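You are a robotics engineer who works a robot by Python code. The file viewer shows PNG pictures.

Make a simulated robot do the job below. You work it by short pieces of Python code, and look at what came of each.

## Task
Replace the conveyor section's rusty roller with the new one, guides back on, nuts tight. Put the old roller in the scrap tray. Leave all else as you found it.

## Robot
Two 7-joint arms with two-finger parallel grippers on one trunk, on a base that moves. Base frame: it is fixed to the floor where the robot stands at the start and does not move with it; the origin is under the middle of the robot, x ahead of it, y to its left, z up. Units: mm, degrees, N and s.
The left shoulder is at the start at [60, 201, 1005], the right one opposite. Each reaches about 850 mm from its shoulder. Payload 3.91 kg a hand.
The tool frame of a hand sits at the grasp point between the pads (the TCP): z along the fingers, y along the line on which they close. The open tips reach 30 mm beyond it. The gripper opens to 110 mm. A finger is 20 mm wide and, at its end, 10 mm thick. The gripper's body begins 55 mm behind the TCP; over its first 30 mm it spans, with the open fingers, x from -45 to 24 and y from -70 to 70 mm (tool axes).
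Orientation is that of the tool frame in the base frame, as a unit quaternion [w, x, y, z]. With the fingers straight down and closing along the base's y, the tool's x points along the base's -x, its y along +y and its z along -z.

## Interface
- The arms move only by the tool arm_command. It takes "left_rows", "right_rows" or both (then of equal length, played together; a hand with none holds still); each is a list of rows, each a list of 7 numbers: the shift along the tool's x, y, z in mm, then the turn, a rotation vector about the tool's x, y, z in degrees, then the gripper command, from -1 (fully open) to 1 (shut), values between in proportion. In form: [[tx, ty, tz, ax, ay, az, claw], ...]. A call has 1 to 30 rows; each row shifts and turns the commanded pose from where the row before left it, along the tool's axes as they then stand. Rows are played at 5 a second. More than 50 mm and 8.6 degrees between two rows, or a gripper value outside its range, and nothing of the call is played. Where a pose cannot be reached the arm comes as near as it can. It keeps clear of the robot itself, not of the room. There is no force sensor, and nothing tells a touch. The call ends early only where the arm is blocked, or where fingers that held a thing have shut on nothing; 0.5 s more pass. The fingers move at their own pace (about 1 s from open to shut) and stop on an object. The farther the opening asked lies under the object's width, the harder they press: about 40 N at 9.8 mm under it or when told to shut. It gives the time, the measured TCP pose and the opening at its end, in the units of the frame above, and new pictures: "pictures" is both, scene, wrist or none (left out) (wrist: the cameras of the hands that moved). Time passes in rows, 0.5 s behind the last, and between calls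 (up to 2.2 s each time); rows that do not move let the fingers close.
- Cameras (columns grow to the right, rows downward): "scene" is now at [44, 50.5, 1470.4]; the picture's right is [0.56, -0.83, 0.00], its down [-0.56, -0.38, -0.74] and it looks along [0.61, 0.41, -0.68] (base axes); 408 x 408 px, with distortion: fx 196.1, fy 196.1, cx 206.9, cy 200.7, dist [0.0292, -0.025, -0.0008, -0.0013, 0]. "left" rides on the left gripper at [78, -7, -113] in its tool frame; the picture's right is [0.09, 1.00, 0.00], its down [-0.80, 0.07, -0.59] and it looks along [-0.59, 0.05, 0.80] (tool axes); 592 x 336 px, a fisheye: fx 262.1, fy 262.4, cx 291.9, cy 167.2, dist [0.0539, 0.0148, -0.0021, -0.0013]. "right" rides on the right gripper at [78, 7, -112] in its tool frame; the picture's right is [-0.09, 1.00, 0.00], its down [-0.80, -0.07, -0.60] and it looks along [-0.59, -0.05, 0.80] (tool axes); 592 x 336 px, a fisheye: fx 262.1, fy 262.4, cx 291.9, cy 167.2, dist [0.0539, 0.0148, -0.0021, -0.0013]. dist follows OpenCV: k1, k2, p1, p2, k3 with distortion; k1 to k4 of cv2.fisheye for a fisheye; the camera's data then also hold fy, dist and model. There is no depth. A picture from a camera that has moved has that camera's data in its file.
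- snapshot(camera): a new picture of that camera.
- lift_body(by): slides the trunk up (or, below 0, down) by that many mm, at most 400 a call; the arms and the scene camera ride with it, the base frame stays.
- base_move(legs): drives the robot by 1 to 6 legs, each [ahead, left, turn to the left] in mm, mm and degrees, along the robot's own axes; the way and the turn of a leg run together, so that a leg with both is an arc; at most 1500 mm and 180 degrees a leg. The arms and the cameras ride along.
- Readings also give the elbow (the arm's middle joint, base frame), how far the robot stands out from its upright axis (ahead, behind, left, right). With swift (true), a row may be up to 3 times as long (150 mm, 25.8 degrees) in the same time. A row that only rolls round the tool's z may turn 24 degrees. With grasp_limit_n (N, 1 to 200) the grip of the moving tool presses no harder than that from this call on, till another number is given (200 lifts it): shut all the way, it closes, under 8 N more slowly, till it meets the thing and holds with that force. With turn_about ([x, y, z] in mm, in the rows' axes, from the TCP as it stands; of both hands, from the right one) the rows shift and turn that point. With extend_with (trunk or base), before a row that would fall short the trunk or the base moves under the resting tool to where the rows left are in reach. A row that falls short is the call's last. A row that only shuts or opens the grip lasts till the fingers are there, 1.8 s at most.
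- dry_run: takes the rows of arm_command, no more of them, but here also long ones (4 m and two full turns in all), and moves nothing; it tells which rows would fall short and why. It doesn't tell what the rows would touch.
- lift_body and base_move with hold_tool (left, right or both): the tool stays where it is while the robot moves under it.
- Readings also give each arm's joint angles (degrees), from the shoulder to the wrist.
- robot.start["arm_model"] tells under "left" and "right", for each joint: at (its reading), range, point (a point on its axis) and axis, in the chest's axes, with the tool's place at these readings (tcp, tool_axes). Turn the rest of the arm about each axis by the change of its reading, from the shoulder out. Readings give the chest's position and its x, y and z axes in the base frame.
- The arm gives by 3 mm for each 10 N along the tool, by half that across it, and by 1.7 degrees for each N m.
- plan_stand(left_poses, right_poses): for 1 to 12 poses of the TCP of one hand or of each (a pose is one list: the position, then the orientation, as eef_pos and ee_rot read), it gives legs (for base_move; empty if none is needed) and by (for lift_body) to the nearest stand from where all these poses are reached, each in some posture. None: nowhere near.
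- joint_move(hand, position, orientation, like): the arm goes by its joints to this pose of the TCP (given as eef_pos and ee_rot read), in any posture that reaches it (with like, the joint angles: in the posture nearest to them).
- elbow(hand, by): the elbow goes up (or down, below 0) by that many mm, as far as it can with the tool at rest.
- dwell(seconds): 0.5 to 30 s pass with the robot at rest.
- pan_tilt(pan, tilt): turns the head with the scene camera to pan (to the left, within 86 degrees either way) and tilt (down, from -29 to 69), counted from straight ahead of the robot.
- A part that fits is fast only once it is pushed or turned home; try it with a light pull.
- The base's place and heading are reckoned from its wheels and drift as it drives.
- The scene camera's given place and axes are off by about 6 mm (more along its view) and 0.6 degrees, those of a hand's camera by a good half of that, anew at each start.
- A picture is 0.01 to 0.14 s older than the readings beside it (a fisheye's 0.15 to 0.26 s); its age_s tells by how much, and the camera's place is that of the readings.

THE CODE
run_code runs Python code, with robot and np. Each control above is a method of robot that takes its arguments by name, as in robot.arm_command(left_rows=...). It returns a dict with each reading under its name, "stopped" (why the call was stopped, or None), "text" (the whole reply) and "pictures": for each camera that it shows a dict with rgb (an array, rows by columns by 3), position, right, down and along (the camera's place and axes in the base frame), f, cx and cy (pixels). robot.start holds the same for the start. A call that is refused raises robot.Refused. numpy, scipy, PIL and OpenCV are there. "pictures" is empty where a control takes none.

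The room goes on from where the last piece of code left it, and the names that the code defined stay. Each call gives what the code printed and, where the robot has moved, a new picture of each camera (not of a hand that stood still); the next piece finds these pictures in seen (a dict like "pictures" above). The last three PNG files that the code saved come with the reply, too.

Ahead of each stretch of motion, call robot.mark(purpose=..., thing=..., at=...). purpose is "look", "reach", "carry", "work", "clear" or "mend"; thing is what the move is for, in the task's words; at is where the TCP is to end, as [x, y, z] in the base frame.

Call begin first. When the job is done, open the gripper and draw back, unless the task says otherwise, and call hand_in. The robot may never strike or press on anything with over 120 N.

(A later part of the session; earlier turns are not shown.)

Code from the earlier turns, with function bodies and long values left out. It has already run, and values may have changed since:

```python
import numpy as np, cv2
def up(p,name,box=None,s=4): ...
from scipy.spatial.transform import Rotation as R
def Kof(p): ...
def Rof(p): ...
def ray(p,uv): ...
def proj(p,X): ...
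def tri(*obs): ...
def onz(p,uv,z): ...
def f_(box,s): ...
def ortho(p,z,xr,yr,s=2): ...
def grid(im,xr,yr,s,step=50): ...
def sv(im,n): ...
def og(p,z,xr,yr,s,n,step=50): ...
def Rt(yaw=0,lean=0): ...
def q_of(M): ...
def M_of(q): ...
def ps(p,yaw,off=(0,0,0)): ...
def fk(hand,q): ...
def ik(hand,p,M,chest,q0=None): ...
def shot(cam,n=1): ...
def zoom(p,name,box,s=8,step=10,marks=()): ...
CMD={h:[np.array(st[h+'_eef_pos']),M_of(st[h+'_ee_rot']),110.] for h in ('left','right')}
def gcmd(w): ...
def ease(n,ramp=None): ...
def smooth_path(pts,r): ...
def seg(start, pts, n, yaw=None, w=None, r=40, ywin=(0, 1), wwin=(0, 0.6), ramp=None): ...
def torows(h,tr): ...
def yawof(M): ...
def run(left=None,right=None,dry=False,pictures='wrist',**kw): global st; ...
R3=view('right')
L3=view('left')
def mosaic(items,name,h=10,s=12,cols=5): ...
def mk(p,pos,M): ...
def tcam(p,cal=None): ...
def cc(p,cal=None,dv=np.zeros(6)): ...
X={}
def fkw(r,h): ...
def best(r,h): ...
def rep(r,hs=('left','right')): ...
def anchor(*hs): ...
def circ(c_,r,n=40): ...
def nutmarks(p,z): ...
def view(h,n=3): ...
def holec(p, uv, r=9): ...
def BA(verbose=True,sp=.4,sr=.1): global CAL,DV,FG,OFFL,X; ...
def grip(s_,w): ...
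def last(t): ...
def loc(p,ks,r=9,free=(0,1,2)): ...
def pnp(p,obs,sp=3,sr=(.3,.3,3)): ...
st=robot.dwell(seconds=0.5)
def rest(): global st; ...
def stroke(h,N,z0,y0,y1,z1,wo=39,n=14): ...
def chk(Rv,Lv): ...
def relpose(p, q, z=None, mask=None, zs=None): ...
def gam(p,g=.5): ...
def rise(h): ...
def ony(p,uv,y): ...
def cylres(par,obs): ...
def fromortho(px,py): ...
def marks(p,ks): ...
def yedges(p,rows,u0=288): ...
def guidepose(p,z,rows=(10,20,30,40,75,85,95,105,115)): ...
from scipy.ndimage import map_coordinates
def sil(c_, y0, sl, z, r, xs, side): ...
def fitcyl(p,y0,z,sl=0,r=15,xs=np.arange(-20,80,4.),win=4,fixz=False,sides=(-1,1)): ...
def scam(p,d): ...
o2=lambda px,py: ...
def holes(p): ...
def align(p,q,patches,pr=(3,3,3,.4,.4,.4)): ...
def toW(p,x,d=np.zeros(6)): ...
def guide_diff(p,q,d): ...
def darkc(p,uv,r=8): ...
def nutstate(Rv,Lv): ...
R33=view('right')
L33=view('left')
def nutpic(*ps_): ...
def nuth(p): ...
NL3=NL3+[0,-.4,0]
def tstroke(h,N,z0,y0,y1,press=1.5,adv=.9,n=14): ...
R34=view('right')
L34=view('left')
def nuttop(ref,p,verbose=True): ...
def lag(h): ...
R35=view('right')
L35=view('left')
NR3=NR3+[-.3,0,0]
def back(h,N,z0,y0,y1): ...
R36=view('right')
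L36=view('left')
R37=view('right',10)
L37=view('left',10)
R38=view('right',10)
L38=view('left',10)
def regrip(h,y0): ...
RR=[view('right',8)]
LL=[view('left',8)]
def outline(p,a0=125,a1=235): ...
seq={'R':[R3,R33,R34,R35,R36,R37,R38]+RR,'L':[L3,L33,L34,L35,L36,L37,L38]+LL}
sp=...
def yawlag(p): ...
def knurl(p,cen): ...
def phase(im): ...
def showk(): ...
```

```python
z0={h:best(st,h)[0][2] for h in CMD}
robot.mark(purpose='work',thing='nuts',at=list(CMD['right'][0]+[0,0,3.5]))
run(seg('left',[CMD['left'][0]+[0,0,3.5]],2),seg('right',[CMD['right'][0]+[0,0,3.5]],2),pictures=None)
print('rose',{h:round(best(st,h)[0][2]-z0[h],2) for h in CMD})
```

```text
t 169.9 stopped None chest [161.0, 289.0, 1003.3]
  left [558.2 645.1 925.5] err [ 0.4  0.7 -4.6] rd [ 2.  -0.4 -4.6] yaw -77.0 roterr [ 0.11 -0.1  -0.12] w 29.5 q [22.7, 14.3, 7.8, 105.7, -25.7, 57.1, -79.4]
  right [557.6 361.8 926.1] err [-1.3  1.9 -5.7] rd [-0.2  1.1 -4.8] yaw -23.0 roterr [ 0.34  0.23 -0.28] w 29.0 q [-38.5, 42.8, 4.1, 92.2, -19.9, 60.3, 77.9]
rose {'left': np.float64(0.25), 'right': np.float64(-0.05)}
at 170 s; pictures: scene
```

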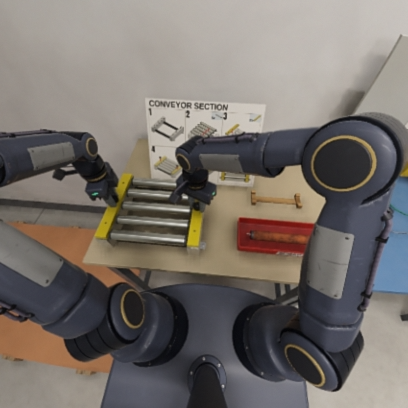

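```python
EL=np.array([440,740,1050.]);ER=np.array([465,270,1060.])
robot.mark(purpose='clear',thing='nuts',at=list(ER))
tl=grip('left',60);tr=grip('right',60)
tl+=seg(last(tl),[NL3+[0,0,85],EL],11,yaw=-20,w=110,r=[(55,70)],ywin=(.15,1));tr+=seg(last(tr),[NR3+[0,0,85],ER],11,yaw=0,w=110,r=[(55,70)],ywin=(.15,1))
run(tl,tr); rest()
RF=view('right',5);LF=view('left',5);SF=shot('scene',6)
up(SF,'a.png',(70,90,380,280),4); up(RF,'b.png',(40,0,592,230),2.6)
up(LF,'c.png',(0,0,330,230),4)
for n,p in (('R',RF),('L',LF)):
    print(n,[(k,(np.array(holec(p,proj(cc(p),X[k]+OFFL*(n=='L')),6))-proj(cc(p),X[k]+OFFL*(n=='L'))).round(1)) for k in ('pinRf','pinLf') if 8<proj(cc(p),X[k])[0]<584])
```

```text
t 173.3 stopped None chest [160.0, 287.2, 1005.0]
  left [ 439.3  741.3 1051.2] err [-0.7  1.3  1.2] rd [ 0.   1.9 -0.4] yaw -20.0 roterr [ 0.11 -0.09 -0.09] w 109.8 q [30.4, -7.5, -2.8, 99.9, -17.5, 76.7, -51.5]
  right [ 464.4  271.4 1058.7] err [-0.6  1.4 -1.3] rd [ 0.1  1.6 -1.9] yaw 0.0 roterr [-0.06 -0.02 -0.06] w 110.1 q [-37.3, 14.3, 11.3, 104.1, -16.3, 77.8, 55.0]
R [('pinRf', array([-0.4, -0. ])), ('pinLf', array([0.2, 0.9]))]
L [('pinRf', array([ 1.1, -0.7])), ('pinLf', array([-0.1,  1.4]))]
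at 174 s; pictures: scene, right, left, a.png, b.png, c.png
```

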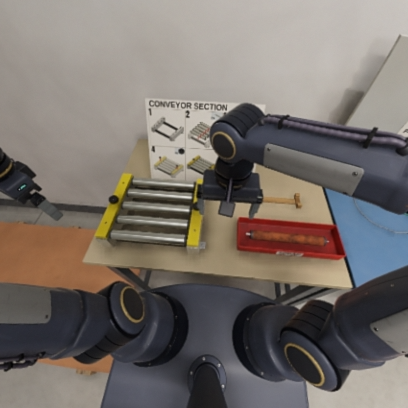

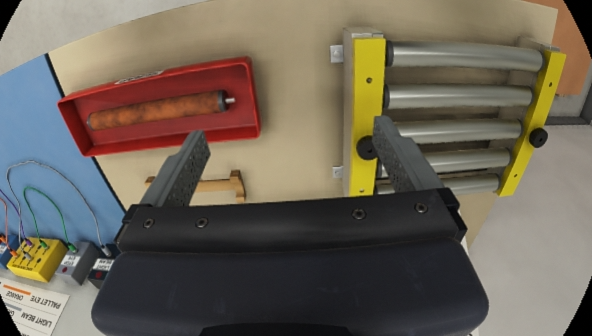

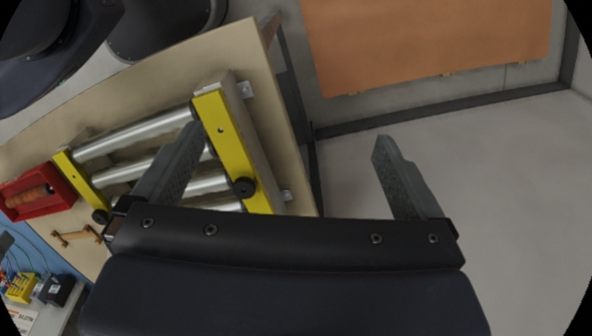

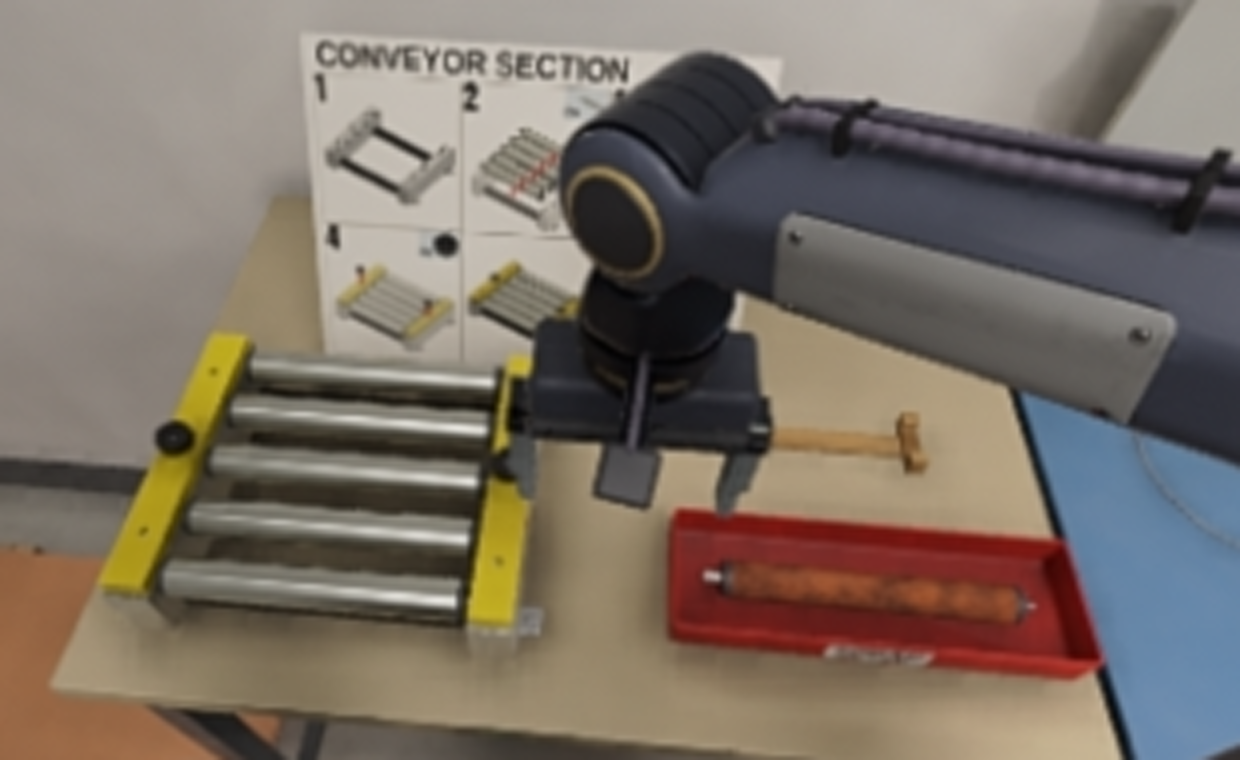

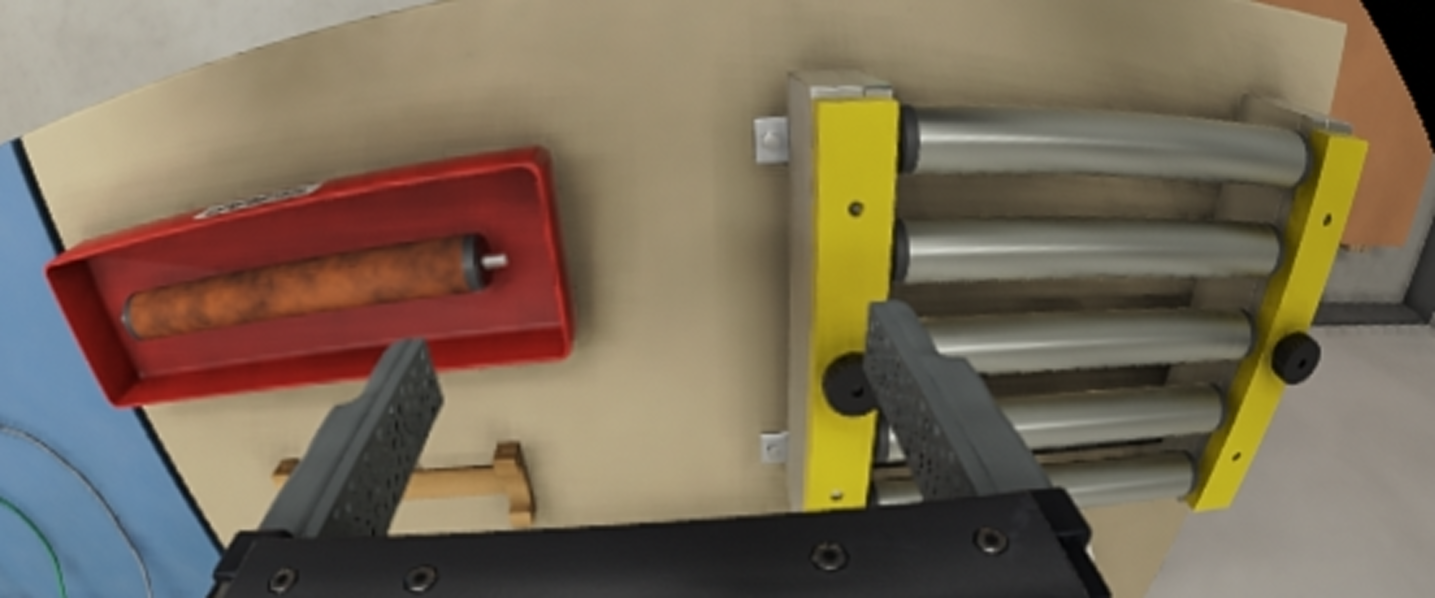

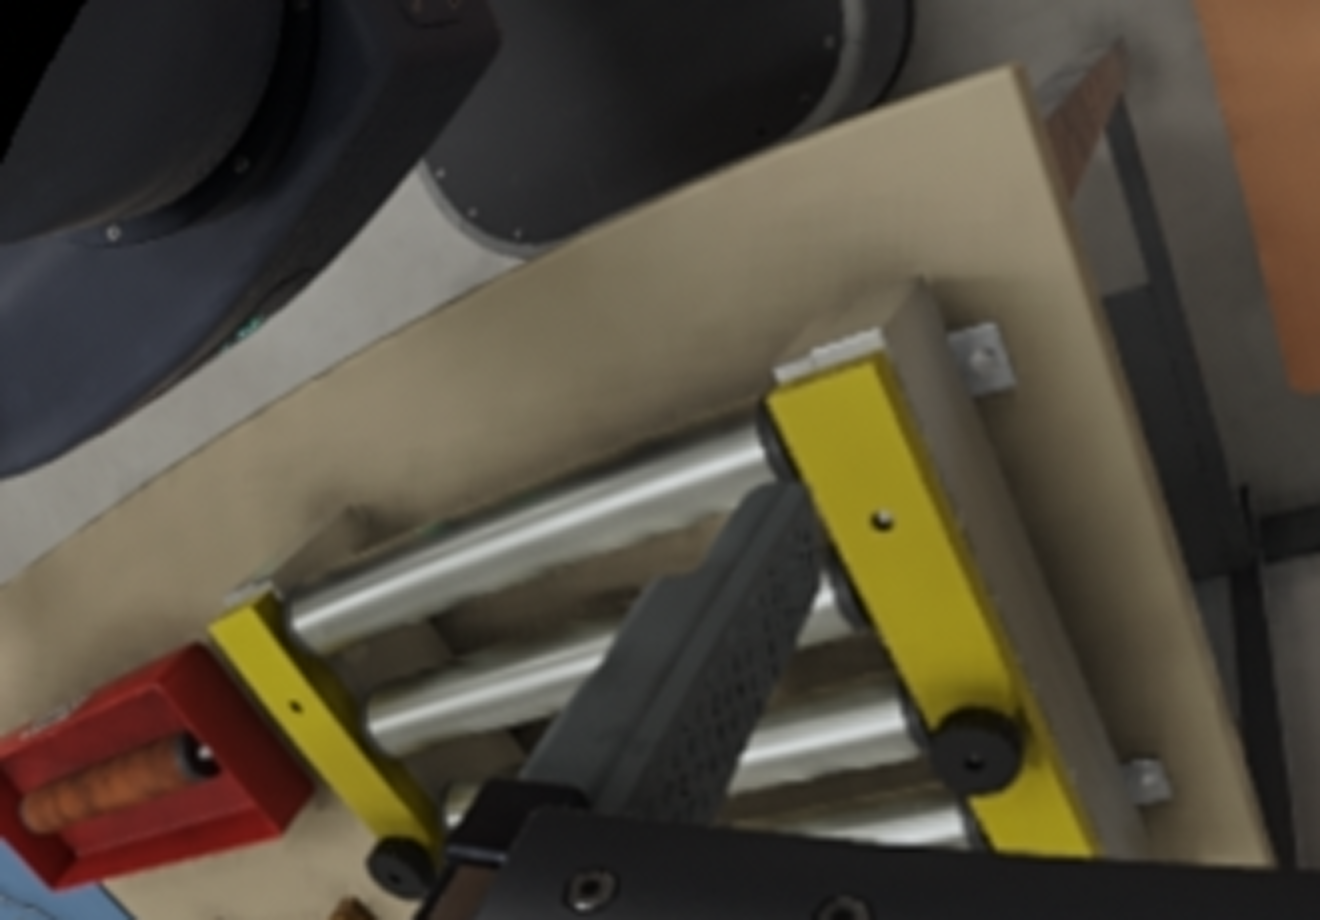

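Request:
hand_in()

```text
Handed in.
```

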